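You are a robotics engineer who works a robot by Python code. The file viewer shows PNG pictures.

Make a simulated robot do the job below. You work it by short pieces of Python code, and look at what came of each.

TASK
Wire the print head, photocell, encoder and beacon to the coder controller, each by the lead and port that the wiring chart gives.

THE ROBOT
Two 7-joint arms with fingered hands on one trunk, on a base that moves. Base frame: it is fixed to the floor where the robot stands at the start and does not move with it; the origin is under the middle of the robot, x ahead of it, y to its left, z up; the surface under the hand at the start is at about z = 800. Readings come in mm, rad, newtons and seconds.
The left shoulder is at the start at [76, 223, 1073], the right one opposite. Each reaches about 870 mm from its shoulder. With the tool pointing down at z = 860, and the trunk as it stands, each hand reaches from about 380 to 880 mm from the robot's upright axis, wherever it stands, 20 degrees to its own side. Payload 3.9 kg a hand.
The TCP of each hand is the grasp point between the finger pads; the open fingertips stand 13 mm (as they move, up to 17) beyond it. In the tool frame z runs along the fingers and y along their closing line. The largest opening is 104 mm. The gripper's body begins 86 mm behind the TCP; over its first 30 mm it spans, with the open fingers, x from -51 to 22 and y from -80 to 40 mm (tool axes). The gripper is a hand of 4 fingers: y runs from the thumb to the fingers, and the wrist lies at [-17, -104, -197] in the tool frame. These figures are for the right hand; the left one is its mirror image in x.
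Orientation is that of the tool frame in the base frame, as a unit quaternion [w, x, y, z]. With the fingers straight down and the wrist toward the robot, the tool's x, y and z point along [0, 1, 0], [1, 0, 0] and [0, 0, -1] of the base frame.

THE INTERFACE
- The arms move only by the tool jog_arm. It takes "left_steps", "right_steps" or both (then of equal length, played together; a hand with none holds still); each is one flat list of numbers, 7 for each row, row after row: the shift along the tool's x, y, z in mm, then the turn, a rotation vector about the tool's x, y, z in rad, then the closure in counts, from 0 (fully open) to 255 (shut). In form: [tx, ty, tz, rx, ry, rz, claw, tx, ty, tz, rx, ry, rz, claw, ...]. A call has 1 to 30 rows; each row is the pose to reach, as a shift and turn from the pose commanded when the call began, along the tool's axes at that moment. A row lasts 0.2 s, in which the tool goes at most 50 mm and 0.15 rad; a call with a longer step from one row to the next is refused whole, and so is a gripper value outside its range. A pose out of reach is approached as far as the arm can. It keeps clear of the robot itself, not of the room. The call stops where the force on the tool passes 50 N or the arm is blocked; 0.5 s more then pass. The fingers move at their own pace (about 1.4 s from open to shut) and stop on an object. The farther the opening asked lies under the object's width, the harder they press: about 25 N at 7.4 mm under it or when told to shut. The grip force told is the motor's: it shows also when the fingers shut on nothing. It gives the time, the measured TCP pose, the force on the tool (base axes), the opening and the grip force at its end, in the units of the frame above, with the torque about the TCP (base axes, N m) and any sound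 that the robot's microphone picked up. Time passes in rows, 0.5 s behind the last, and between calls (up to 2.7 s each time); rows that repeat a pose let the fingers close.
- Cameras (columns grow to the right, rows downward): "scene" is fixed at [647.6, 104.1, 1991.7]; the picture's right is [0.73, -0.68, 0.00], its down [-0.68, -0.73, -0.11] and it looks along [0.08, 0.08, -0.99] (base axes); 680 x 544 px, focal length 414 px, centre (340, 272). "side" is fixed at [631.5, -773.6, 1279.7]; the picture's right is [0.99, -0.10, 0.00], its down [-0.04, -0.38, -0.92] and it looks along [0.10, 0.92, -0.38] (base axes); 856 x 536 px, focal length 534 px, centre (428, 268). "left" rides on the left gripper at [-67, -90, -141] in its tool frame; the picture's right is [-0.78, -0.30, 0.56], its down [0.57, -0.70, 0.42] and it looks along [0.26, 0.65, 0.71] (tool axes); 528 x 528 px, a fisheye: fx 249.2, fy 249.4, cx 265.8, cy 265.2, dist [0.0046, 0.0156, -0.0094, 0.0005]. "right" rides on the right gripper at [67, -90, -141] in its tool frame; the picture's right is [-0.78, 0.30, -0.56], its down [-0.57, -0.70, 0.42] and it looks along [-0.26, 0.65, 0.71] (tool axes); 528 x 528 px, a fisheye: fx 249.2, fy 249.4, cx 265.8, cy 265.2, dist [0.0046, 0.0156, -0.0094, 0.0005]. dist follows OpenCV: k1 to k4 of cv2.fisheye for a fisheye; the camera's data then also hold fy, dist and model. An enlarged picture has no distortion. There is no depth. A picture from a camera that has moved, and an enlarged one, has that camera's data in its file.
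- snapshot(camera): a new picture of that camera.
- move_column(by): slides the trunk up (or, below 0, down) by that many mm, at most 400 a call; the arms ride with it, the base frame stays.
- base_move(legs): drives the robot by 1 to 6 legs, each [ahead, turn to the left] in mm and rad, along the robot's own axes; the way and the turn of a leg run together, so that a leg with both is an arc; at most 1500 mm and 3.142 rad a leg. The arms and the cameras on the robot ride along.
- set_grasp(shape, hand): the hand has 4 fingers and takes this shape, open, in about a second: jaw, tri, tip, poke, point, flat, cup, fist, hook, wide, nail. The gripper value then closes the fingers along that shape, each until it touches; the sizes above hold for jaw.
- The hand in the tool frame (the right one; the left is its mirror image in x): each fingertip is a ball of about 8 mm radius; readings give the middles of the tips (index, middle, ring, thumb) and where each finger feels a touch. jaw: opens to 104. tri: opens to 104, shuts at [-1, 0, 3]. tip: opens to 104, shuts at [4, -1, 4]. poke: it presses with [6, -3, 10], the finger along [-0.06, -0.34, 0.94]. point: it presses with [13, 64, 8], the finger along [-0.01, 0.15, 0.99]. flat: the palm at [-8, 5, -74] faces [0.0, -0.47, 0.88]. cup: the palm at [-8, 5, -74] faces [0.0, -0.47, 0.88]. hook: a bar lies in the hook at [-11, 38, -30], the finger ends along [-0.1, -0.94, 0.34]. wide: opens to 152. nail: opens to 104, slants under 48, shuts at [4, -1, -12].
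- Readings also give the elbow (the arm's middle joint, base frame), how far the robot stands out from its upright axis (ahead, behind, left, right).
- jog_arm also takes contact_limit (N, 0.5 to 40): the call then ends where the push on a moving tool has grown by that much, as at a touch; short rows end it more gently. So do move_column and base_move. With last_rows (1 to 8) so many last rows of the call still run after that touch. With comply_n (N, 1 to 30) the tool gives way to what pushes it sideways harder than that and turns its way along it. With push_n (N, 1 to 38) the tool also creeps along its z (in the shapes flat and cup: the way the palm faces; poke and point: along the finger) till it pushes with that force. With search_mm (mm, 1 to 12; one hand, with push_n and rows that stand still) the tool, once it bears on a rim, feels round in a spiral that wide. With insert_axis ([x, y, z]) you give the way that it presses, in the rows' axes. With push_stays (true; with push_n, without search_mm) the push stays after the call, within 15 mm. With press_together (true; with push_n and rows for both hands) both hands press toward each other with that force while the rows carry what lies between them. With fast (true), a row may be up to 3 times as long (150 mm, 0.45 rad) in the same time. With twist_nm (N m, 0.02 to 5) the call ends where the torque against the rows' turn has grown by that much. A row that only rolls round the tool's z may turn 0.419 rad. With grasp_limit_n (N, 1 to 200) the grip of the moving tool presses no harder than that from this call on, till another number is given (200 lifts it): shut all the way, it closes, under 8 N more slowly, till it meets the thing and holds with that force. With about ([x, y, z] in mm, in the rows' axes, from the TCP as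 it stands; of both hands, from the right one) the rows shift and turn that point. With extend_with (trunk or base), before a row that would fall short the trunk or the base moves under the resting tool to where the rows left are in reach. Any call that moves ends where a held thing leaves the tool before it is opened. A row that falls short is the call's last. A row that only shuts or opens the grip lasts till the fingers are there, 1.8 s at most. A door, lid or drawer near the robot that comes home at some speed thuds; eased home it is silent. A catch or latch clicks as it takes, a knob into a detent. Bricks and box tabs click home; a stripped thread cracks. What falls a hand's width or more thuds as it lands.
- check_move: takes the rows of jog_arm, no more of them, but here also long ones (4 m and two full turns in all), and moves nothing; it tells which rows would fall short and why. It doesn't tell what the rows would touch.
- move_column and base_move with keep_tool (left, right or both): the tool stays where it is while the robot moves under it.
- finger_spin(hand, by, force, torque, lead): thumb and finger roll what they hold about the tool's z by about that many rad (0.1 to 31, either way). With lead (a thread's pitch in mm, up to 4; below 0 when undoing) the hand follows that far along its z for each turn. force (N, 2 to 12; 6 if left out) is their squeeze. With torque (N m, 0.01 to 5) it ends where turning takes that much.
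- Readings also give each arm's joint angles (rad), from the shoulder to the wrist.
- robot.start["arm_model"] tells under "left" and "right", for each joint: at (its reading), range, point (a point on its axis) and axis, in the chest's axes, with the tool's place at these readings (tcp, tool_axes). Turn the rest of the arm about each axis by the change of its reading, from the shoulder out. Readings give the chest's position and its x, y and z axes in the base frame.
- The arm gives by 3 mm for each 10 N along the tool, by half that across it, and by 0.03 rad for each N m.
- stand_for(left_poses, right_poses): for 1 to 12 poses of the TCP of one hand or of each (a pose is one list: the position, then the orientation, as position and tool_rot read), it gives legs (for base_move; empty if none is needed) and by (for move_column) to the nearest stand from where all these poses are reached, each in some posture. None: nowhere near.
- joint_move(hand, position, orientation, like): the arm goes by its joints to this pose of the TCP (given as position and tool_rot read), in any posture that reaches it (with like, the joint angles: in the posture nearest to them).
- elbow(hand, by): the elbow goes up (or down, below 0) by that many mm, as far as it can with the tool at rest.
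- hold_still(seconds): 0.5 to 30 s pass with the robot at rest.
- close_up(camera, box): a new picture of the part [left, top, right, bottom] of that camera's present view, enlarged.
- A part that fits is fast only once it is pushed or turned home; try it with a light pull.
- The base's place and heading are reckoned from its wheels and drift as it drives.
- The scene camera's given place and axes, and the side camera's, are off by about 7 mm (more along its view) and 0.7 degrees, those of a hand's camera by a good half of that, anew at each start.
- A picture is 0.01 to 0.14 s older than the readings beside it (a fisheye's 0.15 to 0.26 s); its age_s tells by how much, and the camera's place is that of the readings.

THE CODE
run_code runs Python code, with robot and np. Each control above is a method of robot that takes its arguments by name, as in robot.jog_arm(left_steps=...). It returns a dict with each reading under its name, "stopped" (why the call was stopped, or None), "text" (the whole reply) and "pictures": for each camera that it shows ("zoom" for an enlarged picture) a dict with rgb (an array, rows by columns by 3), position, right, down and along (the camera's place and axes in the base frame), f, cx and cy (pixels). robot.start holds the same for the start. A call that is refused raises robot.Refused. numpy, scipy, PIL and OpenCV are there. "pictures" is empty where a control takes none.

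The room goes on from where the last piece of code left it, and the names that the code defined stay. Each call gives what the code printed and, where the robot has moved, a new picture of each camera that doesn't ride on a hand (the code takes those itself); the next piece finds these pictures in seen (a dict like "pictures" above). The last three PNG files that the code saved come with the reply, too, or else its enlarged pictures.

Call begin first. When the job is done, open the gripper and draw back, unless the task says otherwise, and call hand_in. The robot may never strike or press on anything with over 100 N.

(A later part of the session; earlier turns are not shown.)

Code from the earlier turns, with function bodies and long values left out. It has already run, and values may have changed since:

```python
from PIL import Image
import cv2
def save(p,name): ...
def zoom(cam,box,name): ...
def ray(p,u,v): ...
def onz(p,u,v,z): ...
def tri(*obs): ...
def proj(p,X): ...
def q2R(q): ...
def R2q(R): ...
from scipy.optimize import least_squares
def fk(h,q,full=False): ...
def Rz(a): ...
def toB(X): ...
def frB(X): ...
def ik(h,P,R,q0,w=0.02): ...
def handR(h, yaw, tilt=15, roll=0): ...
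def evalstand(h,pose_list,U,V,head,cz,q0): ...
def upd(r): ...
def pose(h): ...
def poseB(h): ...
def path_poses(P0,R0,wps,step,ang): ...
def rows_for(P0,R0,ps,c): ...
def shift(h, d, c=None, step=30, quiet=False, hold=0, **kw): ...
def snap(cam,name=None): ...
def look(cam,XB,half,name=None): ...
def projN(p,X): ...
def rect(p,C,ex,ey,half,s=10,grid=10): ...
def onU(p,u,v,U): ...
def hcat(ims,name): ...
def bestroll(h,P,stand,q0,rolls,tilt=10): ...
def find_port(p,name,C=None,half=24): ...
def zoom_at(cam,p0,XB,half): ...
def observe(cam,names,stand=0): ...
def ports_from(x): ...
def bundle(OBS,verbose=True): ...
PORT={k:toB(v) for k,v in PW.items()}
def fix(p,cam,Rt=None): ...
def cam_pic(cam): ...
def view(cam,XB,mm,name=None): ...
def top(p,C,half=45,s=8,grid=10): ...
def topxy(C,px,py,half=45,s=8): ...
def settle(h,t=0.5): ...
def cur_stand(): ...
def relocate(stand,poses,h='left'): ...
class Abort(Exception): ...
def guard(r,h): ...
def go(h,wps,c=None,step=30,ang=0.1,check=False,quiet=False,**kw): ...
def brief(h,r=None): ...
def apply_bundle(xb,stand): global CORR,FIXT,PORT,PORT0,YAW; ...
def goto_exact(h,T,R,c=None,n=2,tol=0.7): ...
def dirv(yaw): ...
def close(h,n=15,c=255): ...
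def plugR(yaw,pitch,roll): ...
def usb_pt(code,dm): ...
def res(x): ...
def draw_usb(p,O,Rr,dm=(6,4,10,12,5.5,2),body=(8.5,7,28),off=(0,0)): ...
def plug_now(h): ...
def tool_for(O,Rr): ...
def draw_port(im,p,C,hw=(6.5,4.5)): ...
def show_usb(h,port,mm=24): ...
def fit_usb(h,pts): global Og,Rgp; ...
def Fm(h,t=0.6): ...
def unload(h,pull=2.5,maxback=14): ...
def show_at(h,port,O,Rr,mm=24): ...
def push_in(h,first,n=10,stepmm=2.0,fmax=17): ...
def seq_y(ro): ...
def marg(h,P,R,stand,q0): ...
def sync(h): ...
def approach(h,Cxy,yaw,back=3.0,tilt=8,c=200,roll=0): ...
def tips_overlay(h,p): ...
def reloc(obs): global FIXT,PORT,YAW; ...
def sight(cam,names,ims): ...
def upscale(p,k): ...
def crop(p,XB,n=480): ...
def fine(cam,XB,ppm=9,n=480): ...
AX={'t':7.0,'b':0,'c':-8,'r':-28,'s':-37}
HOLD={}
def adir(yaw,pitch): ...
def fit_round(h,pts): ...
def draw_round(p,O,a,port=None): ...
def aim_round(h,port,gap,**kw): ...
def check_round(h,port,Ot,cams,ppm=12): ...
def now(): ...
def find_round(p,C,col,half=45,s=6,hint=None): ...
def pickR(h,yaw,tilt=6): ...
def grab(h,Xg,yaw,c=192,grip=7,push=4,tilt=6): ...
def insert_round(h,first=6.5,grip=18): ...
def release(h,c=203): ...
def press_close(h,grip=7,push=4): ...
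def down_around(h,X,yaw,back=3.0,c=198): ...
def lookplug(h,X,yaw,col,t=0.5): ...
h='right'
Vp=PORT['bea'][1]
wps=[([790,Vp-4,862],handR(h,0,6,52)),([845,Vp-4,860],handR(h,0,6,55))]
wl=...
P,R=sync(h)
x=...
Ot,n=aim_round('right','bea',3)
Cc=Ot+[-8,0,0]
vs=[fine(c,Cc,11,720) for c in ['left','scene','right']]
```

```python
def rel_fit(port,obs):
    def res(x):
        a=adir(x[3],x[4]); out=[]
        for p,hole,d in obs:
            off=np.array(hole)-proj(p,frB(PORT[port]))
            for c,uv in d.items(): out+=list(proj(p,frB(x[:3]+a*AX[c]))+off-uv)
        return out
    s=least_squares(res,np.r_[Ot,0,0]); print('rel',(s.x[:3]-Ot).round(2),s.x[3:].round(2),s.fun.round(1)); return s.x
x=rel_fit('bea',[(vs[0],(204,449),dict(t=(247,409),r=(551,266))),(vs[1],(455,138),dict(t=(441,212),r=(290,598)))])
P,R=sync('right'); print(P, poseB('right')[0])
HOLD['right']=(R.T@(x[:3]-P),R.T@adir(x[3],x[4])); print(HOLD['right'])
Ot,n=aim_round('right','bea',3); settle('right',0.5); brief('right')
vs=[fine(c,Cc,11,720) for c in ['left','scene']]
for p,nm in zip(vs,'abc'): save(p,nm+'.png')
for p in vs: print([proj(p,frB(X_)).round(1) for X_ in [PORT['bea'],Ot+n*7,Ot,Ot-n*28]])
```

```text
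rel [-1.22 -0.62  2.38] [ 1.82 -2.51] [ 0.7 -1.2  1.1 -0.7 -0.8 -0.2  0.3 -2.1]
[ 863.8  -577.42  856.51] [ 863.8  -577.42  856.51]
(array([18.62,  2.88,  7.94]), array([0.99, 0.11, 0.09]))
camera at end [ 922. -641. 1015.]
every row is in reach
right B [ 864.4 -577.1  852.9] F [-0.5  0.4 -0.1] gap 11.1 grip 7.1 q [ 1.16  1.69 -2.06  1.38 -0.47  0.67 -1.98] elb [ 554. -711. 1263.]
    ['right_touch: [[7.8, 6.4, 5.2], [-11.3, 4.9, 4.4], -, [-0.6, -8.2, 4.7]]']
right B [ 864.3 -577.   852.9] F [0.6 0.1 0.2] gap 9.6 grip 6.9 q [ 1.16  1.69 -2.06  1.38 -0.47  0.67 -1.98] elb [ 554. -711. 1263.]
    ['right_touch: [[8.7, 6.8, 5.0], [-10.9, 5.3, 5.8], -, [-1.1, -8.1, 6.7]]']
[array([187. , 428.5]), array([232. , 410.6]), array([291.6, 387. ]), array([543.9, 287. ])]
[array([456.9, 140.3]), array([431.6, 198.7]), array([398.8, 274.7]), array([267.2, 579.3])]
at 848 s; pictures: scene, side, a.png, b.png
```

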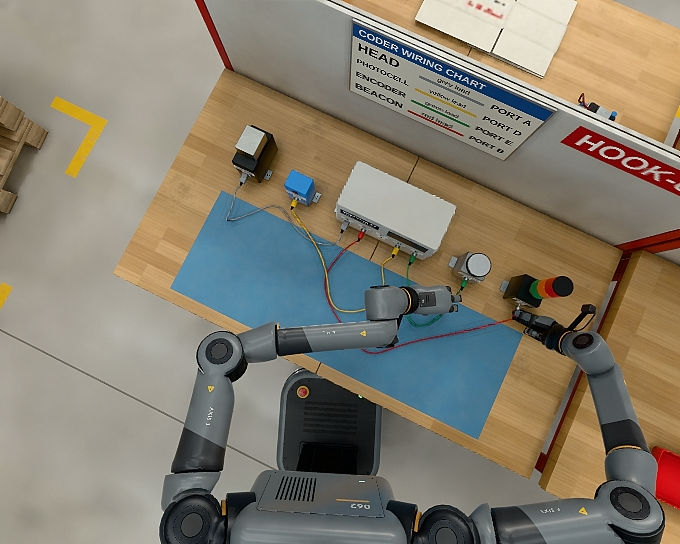

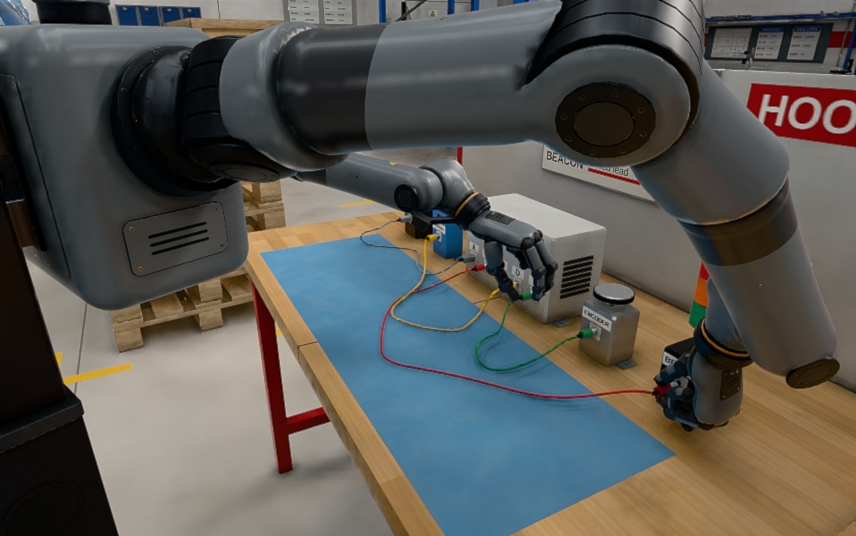

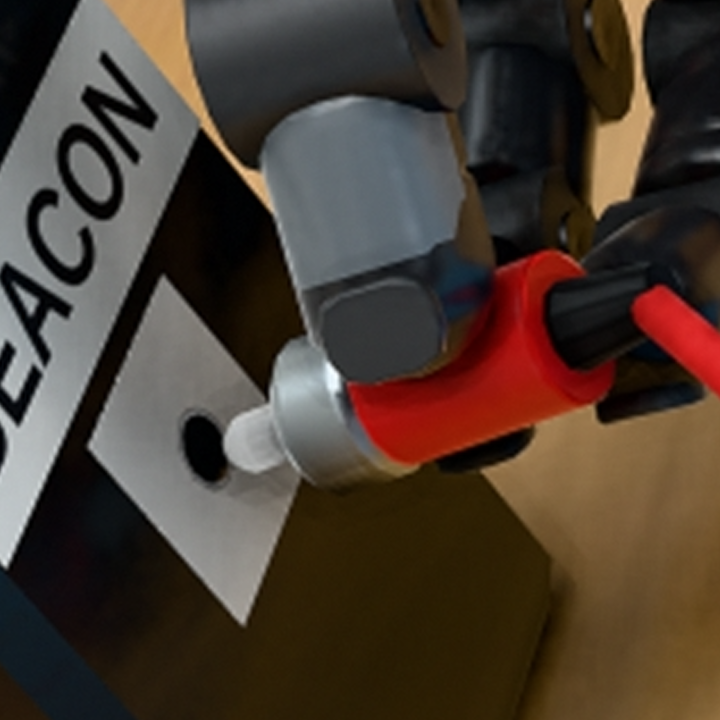

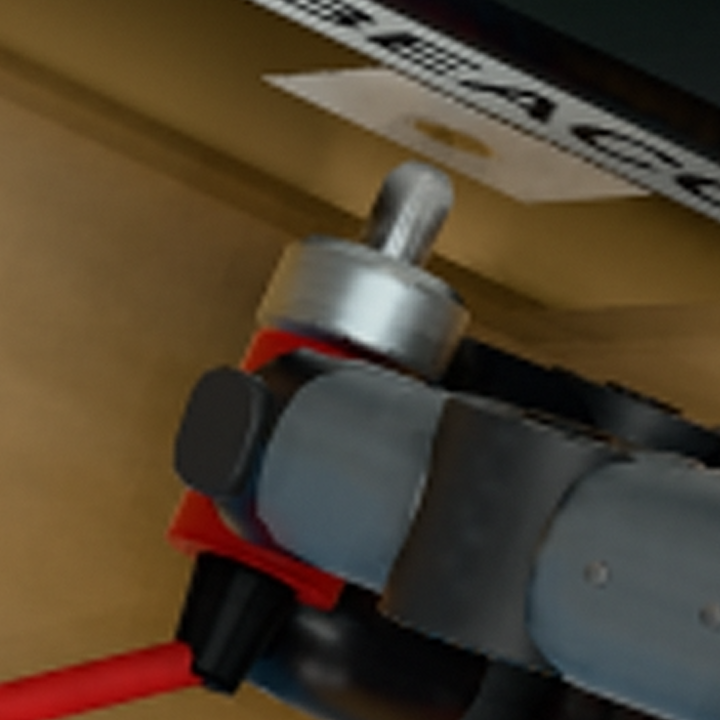

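```python
x=rel_fit('bea',[(vs[0],(204,449),dict(t=(252,441),r=(570,326))),(vs[1],(455,138),dict(t=(420,192),r=(254,575)))])
e=x[:3]+adir(x[3],x[4])*7-(Ot+n*7); print('tip err',e)
shift('right',[0,-e[1],-e[2]]); settle('right',0.5)
vs=[fine(c,Cc,11,720) for c in ['left','scene']]
hcat([crop(p,Ot+[5,0,0],400)['rgb'] for p in vs],'a.png')
for p in vs: 
    q=crop(p,Ot+[5,0,0],400); print([proj(q,frB(X_)).round(1) for X_ in [PORT['bea'],Ot+n*7,Ot]])
```

```text
rel [ 0.13  0.47 -1.03] [1.29 1.75] [-0.5  0.6  0.7 -0.7  0.3  0.6 -0.3 -0.9]
tip err [ 0.13  0.53 -0.81]
right B [ 865.1 -577.8  852.8] F [ 0.1 -0.1 -0.1] gap 9.6 grip 6.9 q [ 1.16  1.69 -2.06  1.38 -0.47  0.67 -1.98] elb [ 554. -711. 1263.]
    ['right_touch: [[8.2, 7.7, 4.5], [-11.2, 4.7, 6.1], -, [-0.3, -7.9, 5.8]]']
[array([138. , 225.5]), array([183. , 207.6]), array([242.6, 184. ])]
[array([233.9, 120.3]), array([208.6, 178.7]), array([175.8, 254.7])]
at 849 s; pictures: scene, side, a.png
```

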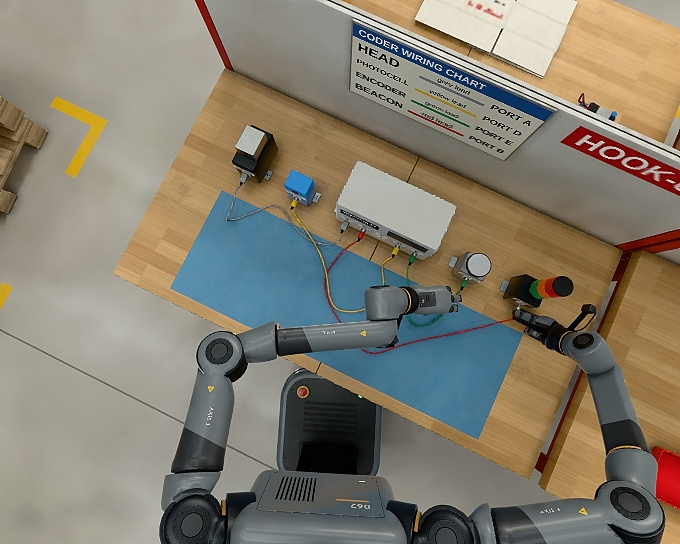

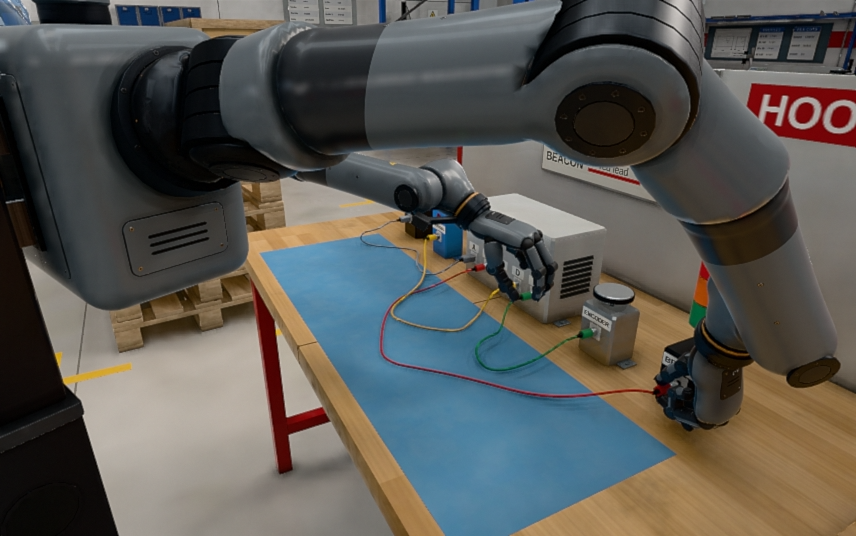

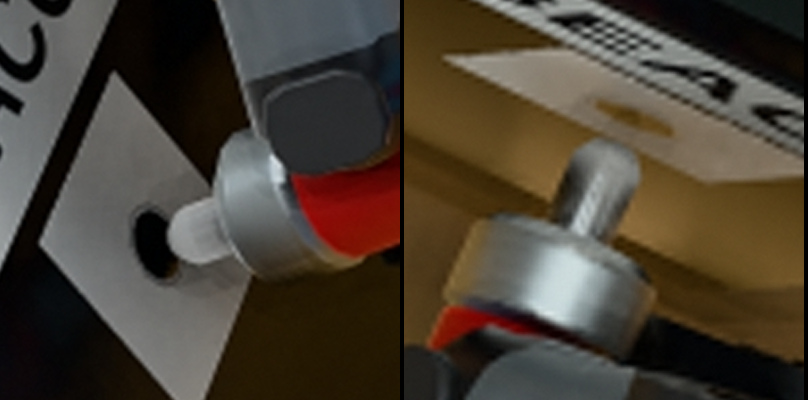

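```python
ok=insert_round('right',first=6.0); print(ok); brief('right')
vs=check_round('right','bea',PORT['bea'],['left','scene'])
```

```text
right B [ 868.6 -578.4  853.7] F [-2.8 -0.6 -0.3] gap 9.3 grip 6.4 q [ 1.16  1.67 -2.06  1.35 -0.47  0.68 -1.99] elb [ 559. -710. 1262.]
    ['right_touch: [[8.4, 7.6, 5.2], [-11.2, 5.5, 6.1], -, [-1.8, -8.1, 5.4]]']
right B [ 868.5 -578.1  854.1] F [-3.   0.5  0.4] gap 8.3 grip 17.9 q [ 1.16  1.67 -2.06  1.36 -0.47  0.68 -1.99] elb [ 559. -710. 1262.]
    ['right_touch: [[7.9, 7.1, 5.0], [-11.0, 5.0, 5.0], -, [-0.9, -7.3, 5.0]]']
0 [ 870.  -577.8  853.7] [-5.6 -0.8  1.1] 18.5 8.1 []
1 [ 872.5 -578.9  852.7] [-6.5 -1.4  1.2] 18.1 8.1 []
2 [ 871.9 -577.9  852. ] [-8.1 -1.6  0.3] 18.3 8.1 []
3 [ 874.  -578.3  852.2] [-8.7 -2.7  0. ] 18.3 8.1 []
4 [ 875.  -578.2  851.5] [-11.4  -1.3  -0.2] 18.0 7.3 []
5 [ 876.8 -578.7  853.2] [-10.   -2.6  -0.3] 17.3 7.2 []
6 [ 876.1 -578.2  852.4] [-13.1  -2.5   0.6] 17.8 7.2 ['heard: snap']
right B [ 876.3 -578.3  852.4] F [-15.1  -0.9   0.4] gap 7.2 grip 17.9 q [ 1.15  1.64 -2.05  1.3  -0.45  0.72 -1.99] elb [ 569. -703. 1259.]
    ['right_touch: [[8.0, 5.8, 4.4], [-11.4, 4.2, 5.7], -, [-0.6, -7.9, 5.1]]']
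right B [ 877.9 -578.1  851.5] F [-18.1  -0.8   1.5] gap 7.0 grip 18.3 q [ 1.15  1.63 -2.05  1.29 -0.45  0.72 -1.99] elb [ 569. -705. 1258.]
    ['right_touch: [[16.2, 23.9, -13.7], [-11.5, 5.2, 4.7], -, [-1.3, -8.3, 4.8]]']
True
right B [ 877.9 -578.1  851.5] F [-18.1  -0.8   1.5] gap 7.0 grip 18.3 q [ 1.15  1.63 -2.05  1.29 -0.45  0.72 -1.99] elb [ 569. -705. 1258.]
    ['right_touch: [[16.2, 23.9, -13.7], [-11.5, 5.2, 4.7], -, [-1.3, -8.3, 4.8]]']
at 860 s; pictures: scene, side, a.png, b.png
```

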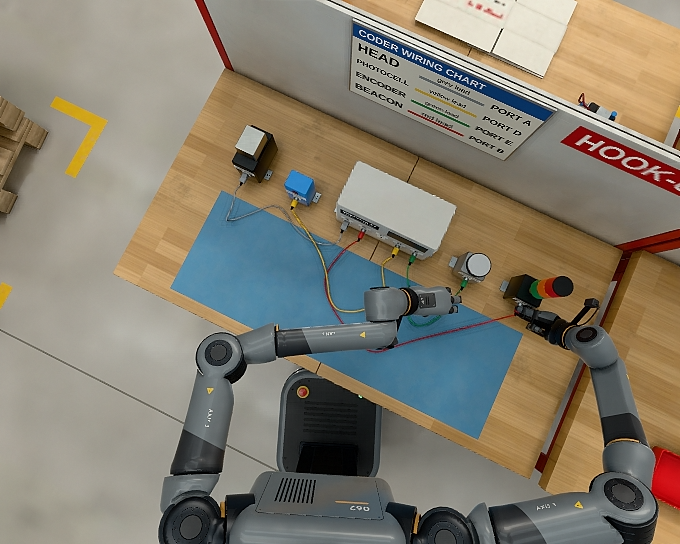

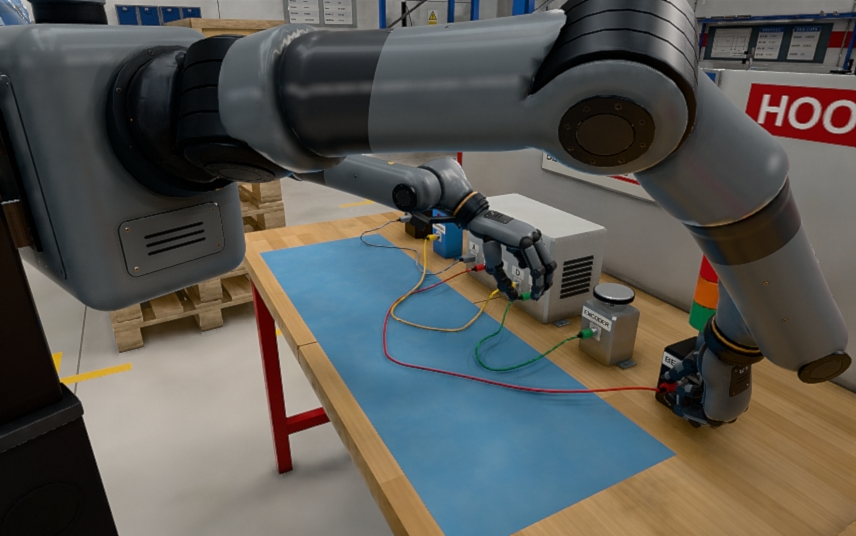

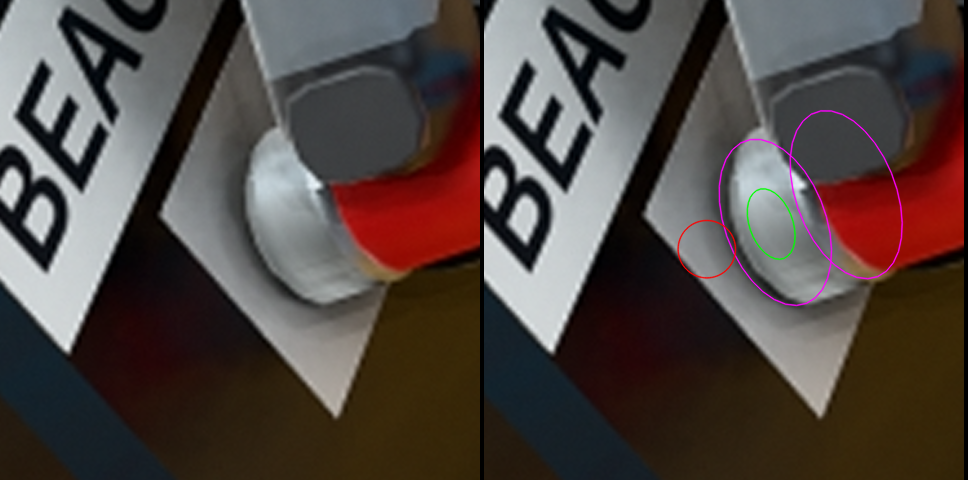

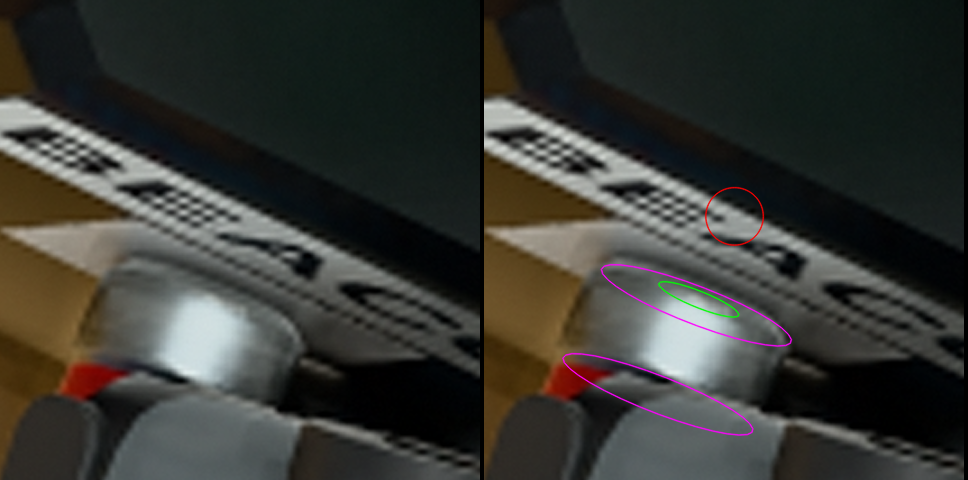

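```python
h='right'
F=unload(h,pull=2,maxback=20)
shift(h,[0.7,0,0],quiet=True)
r=shift(h,[0,0,0],c=205,hold=3); guard(r,h)
P,R=poseB(h); d=-R[:,2].copy(); d[0]=0; d/=np.linalg.norm(d)
r=shift(h,d*28+[-5,0,0],step=3,contact_limit=4); guard(r,h)
assert not r['stopped']
r=shift(h,[-45,0,60],step=10,contact_limit=6); guard(r,h)
s=view('left',PORT['bea']+[-10,0,0],45); save(s,'a.png')
s=view('scene',PORT['bea']+[-10,0,0],45); save(s,'b.png')
```

```text
back 0 F [-18.4  -1.2   0.8] []
  back 3.0 F [-13.4  -0.9   0.2] []
  back 6.0 F [-8.  -2.4 -0.2] []
  back 9.0 F [-3.9 -1.  -0. ] []
  back 10.9 F [ 0.9 -2.3  0.7] []
  back 11.6 F [ 0.8 -2.   0.7] []
  back 12.3 F [ 2.4 -2.4  0.5] []
right B [ 875.6 -575.7  851.1] F [-2.8  0.8 -0.1] gap 22.3 grip 0.0 q [ 1.15  1.66 -2.04  1.33 -0.46  0.69 -1.98] elb [ 564. -707. 1260.]
    ['right_touch: [[17.1, 32.3, -11.2], -, -, -]']
right B [ 870.6 -598.6  869.5] F [0.1 1.  0. ] gap 20.3 grip 0.1 q [ 1.15  1.71 -2.03  1.33 -0.47  0.74 -2.01] elb [ 549. -716. 1269.]
right B [ 825.9 -598.9  930.4] F [ 0.9 -0.8 -0.2] gap 20.3 grip 0.2 q [ 1.23  1.97 -1.96  1.57 -0.7   0.81 -1.85] elb [ 490. -738. 1304.]
at 876 s; pictures: scene, side, a.png, b.png
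```

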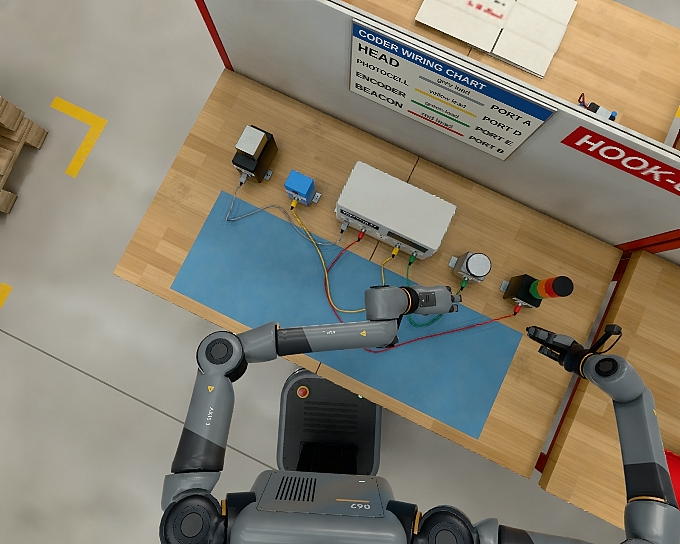

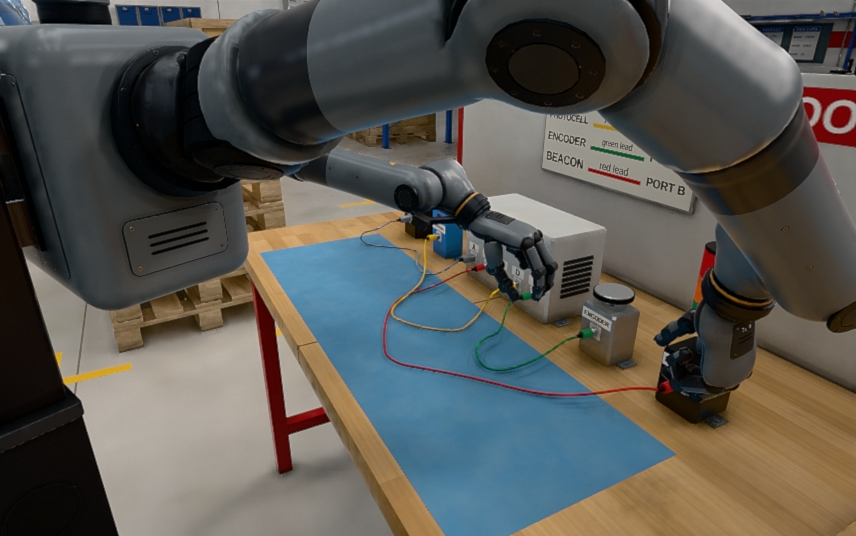

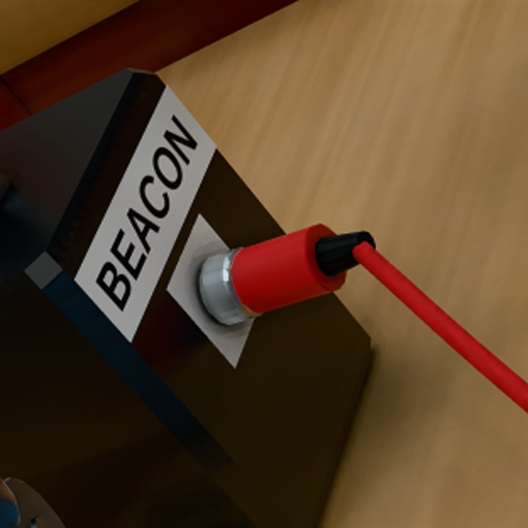

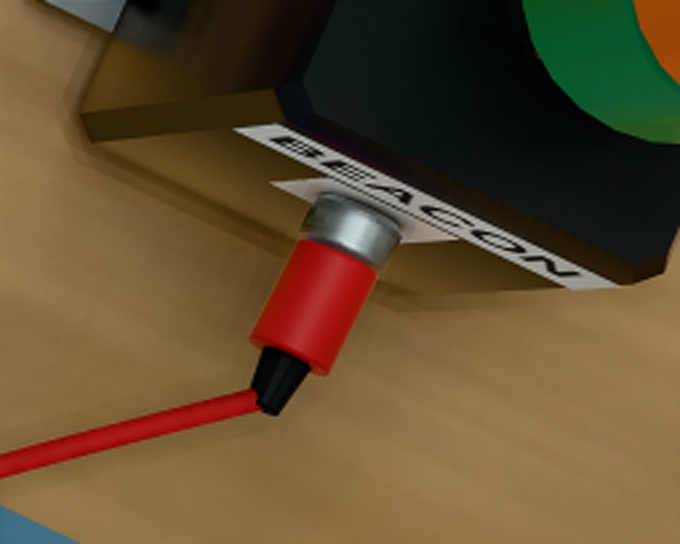

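```python
wr=[([740,-600,990],handR('right',10,6,40)),([640,-580,1020],handR('right',30,6,15))]
wl=[([720,-300,980],handR('left',-148,0,20)),([600,60,1020],handR('left',-110,10,10))]
assert go('right',wr,check=True) and go('left',wl,check=True)
go('right',wr,step=25); go('left',wl,step=25)
for h in ['left','right']: shift(h,[0,0,0],c=0,hold=4)
settle('left',3.0)
names=['head','photo','A','B','C','D','E','enc','bea']
def sheet(cam):
    ims=[cv2.resize(fine(cam,PORT[nm]+[-10,0,0],5,330)['rgb'],(330,330)) for nm in names]
    return np.vstack([np.hstack(ims[i:i+3]) for i in (0,3,6)])
Image.fromarray(sheet('scene')).save('a.png')
Image.fromarray(sheet('side')).save('b.png')
s=view('scene',[820,-150,830],560); save(s,'c.png')
```

```text
right hand would fall short: row 4 (row 4: joint 2 at its end (1 is at the shoulder); short by 17.0 mm and 0.087 rad; another posture of the arm reaches the last pose; with extend_with the robot looks for a place from which the rows are in reach)
Traceback (most recent call last):
  File "code135", line 3, in <module>
    assert go('right',wr,check=True) and go('left',wl,check=True)
           ^^^^^^^^^^^^^^^^^^^^^^^^^^^^^^^^^^^^^^^^^^^^^^^^^^^^^^
AssertionError
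at 876 s; pictures: scene, side
```

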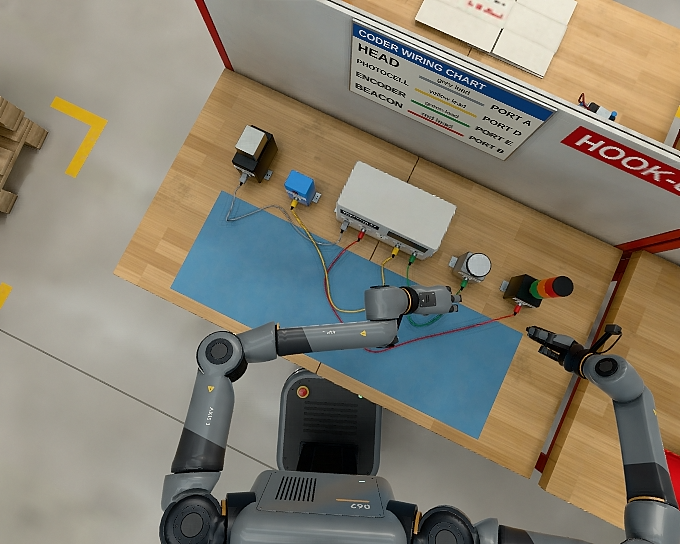

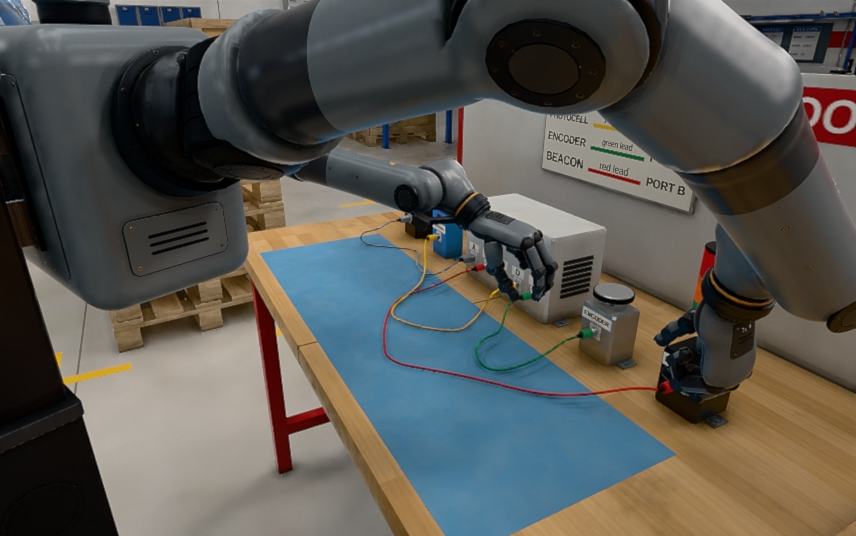

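```python
wl=[([720,-300,980],handR('left',-148,0,20)),([620,60,1000],handR('left',-110,10,10))]
wr=[([770,-600,970],handR('right',10,6,45)),([715,-620,985],handR('right',20,6,30))]
okl=go('left',wl,check=True); okr=go('right',wr,check=True); assert okl and okr
go('left',wl,step=25); go('right',wr,step=25)
for h in ['left','right']: shift(h,[0,0,0],c=0,hold=4)
settle('left',3.0)
names=['head','photo','A','B','C','D','E','enc','bea']
def sheet(cam):
    ims=[cv2.resize(fine(cam,PORT[nm]+[-10,0,0],5,330)['rgb'],(330,330)) for nm in names]
    return np.vstack([np.hstack(ims[i:i+3]) for i in (0,3,6)])
Image.fromarray(sheet('scene')).save('a.png')
Image.fromarray(sheet('side')).save('b.png')
s=view('scene',[820,-150,830],560); save(s,'c.png')
```

```text
every row is in reach
every row is in reach
left B [618.9  60.  999. ] F [ 0.2  0.  -0.5] gap 23.7 grip 0.0 q [ 0.86  1.64 -1.    2.24  1.73 -0.51  0.02] elb [ 175.  210. 1257.]
right B [ 716.7 -619.3  985.2] F [ 0.4  0.  -0.3] gap 20.2 grip 0.0 q [ 1.28  2.36 -1.7   2.04 -1.44  1.1  -1.54] elb [ 384. -749. 1326.]
left B [618.7  59.7 998.9] F [ 0.6 -0.4  0. ] gap 93.3 grip 0.0 q [ 0.87  1.64 -1.    2.24  1.74 -0.52  0.02] elb [ 172.  209. 1256.]
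right B [ 717.2 -619.1  984.9] F [-0.4 -0.3 -0.4] gap 102.9 grip 0.1 q [ 1.28  2.36 -1.7   2.04 -1.43  1.1  -1.54] elb [ 386. -748. 1333.]
at 902 s; pictures: scene, side, a.png, b.png, c.png
```

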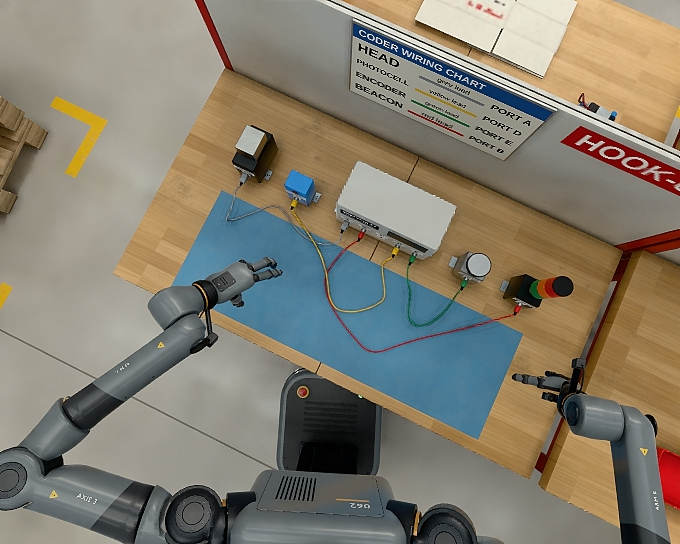

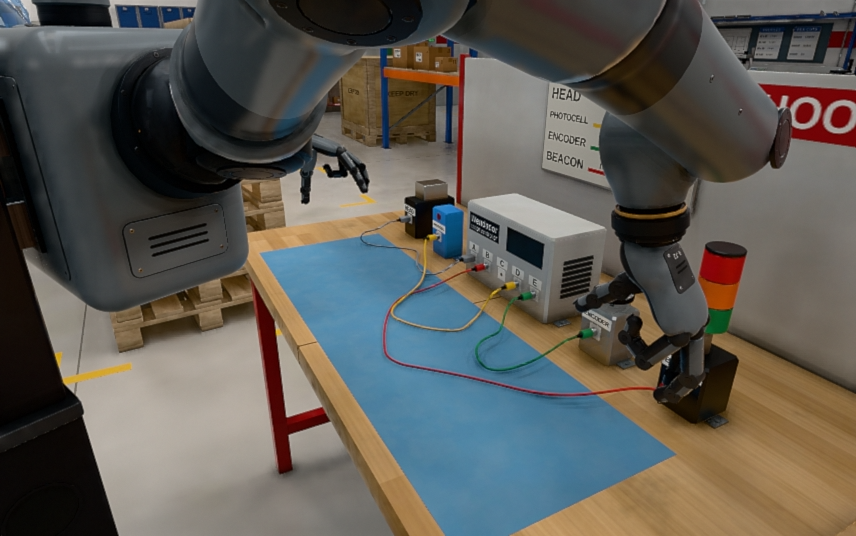

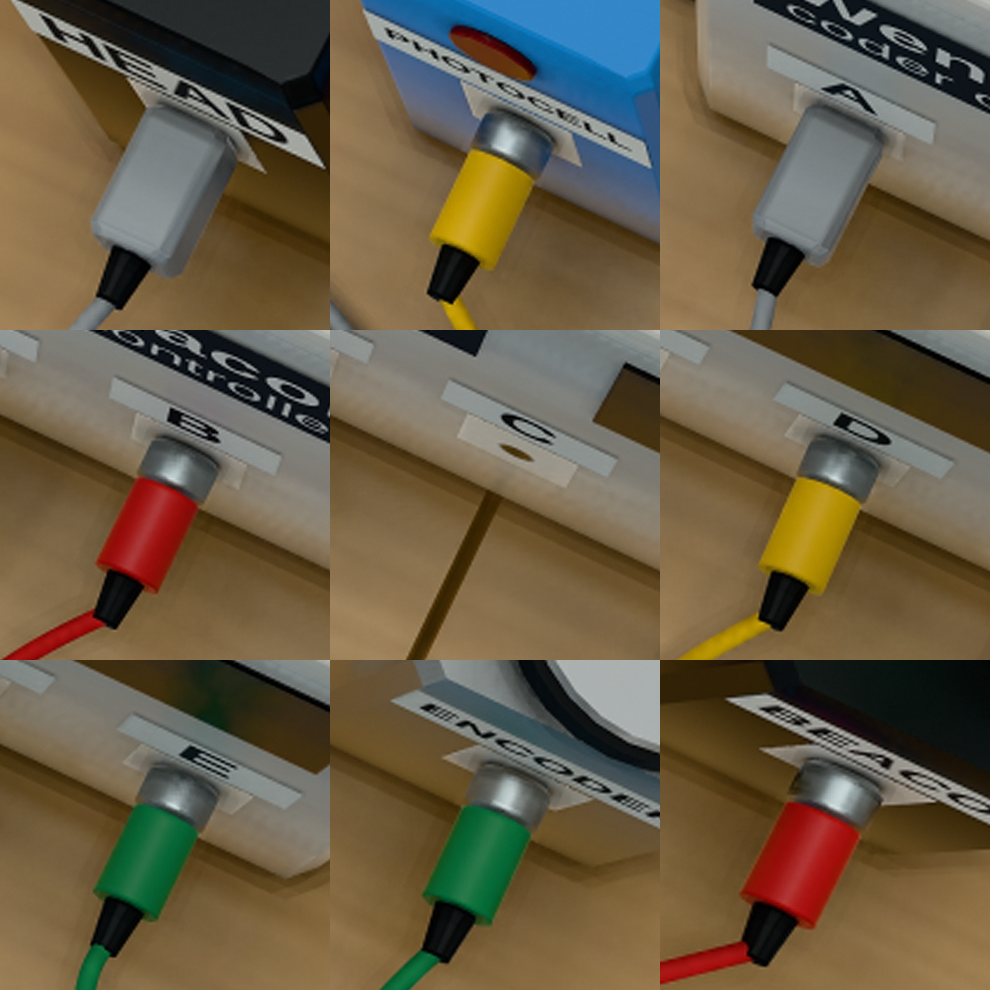

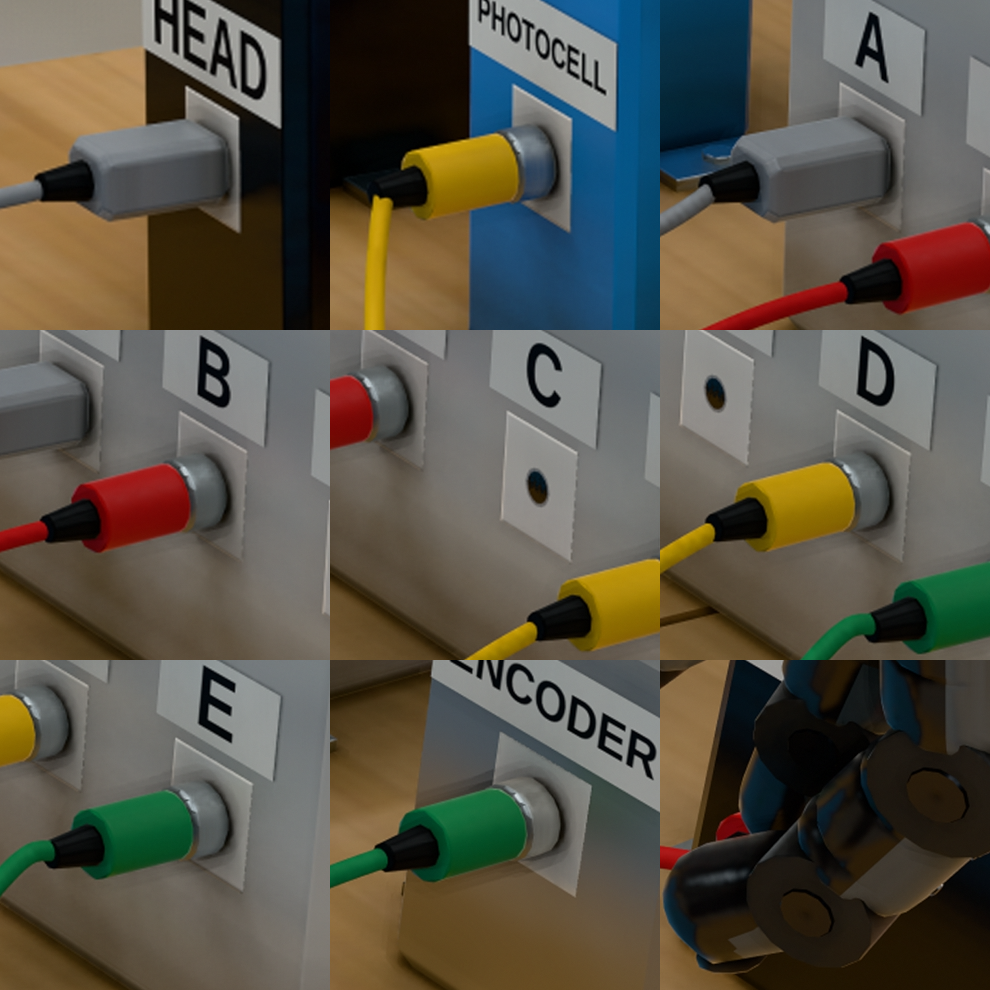

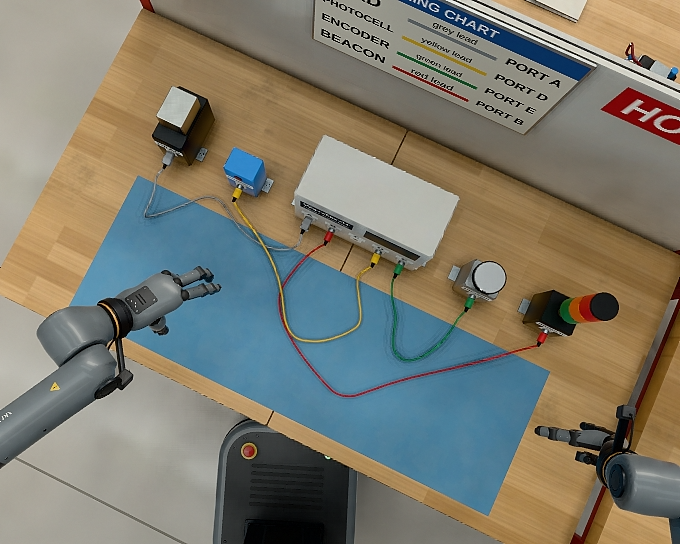

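Request:
hand_in()

```text
Handed in.
```

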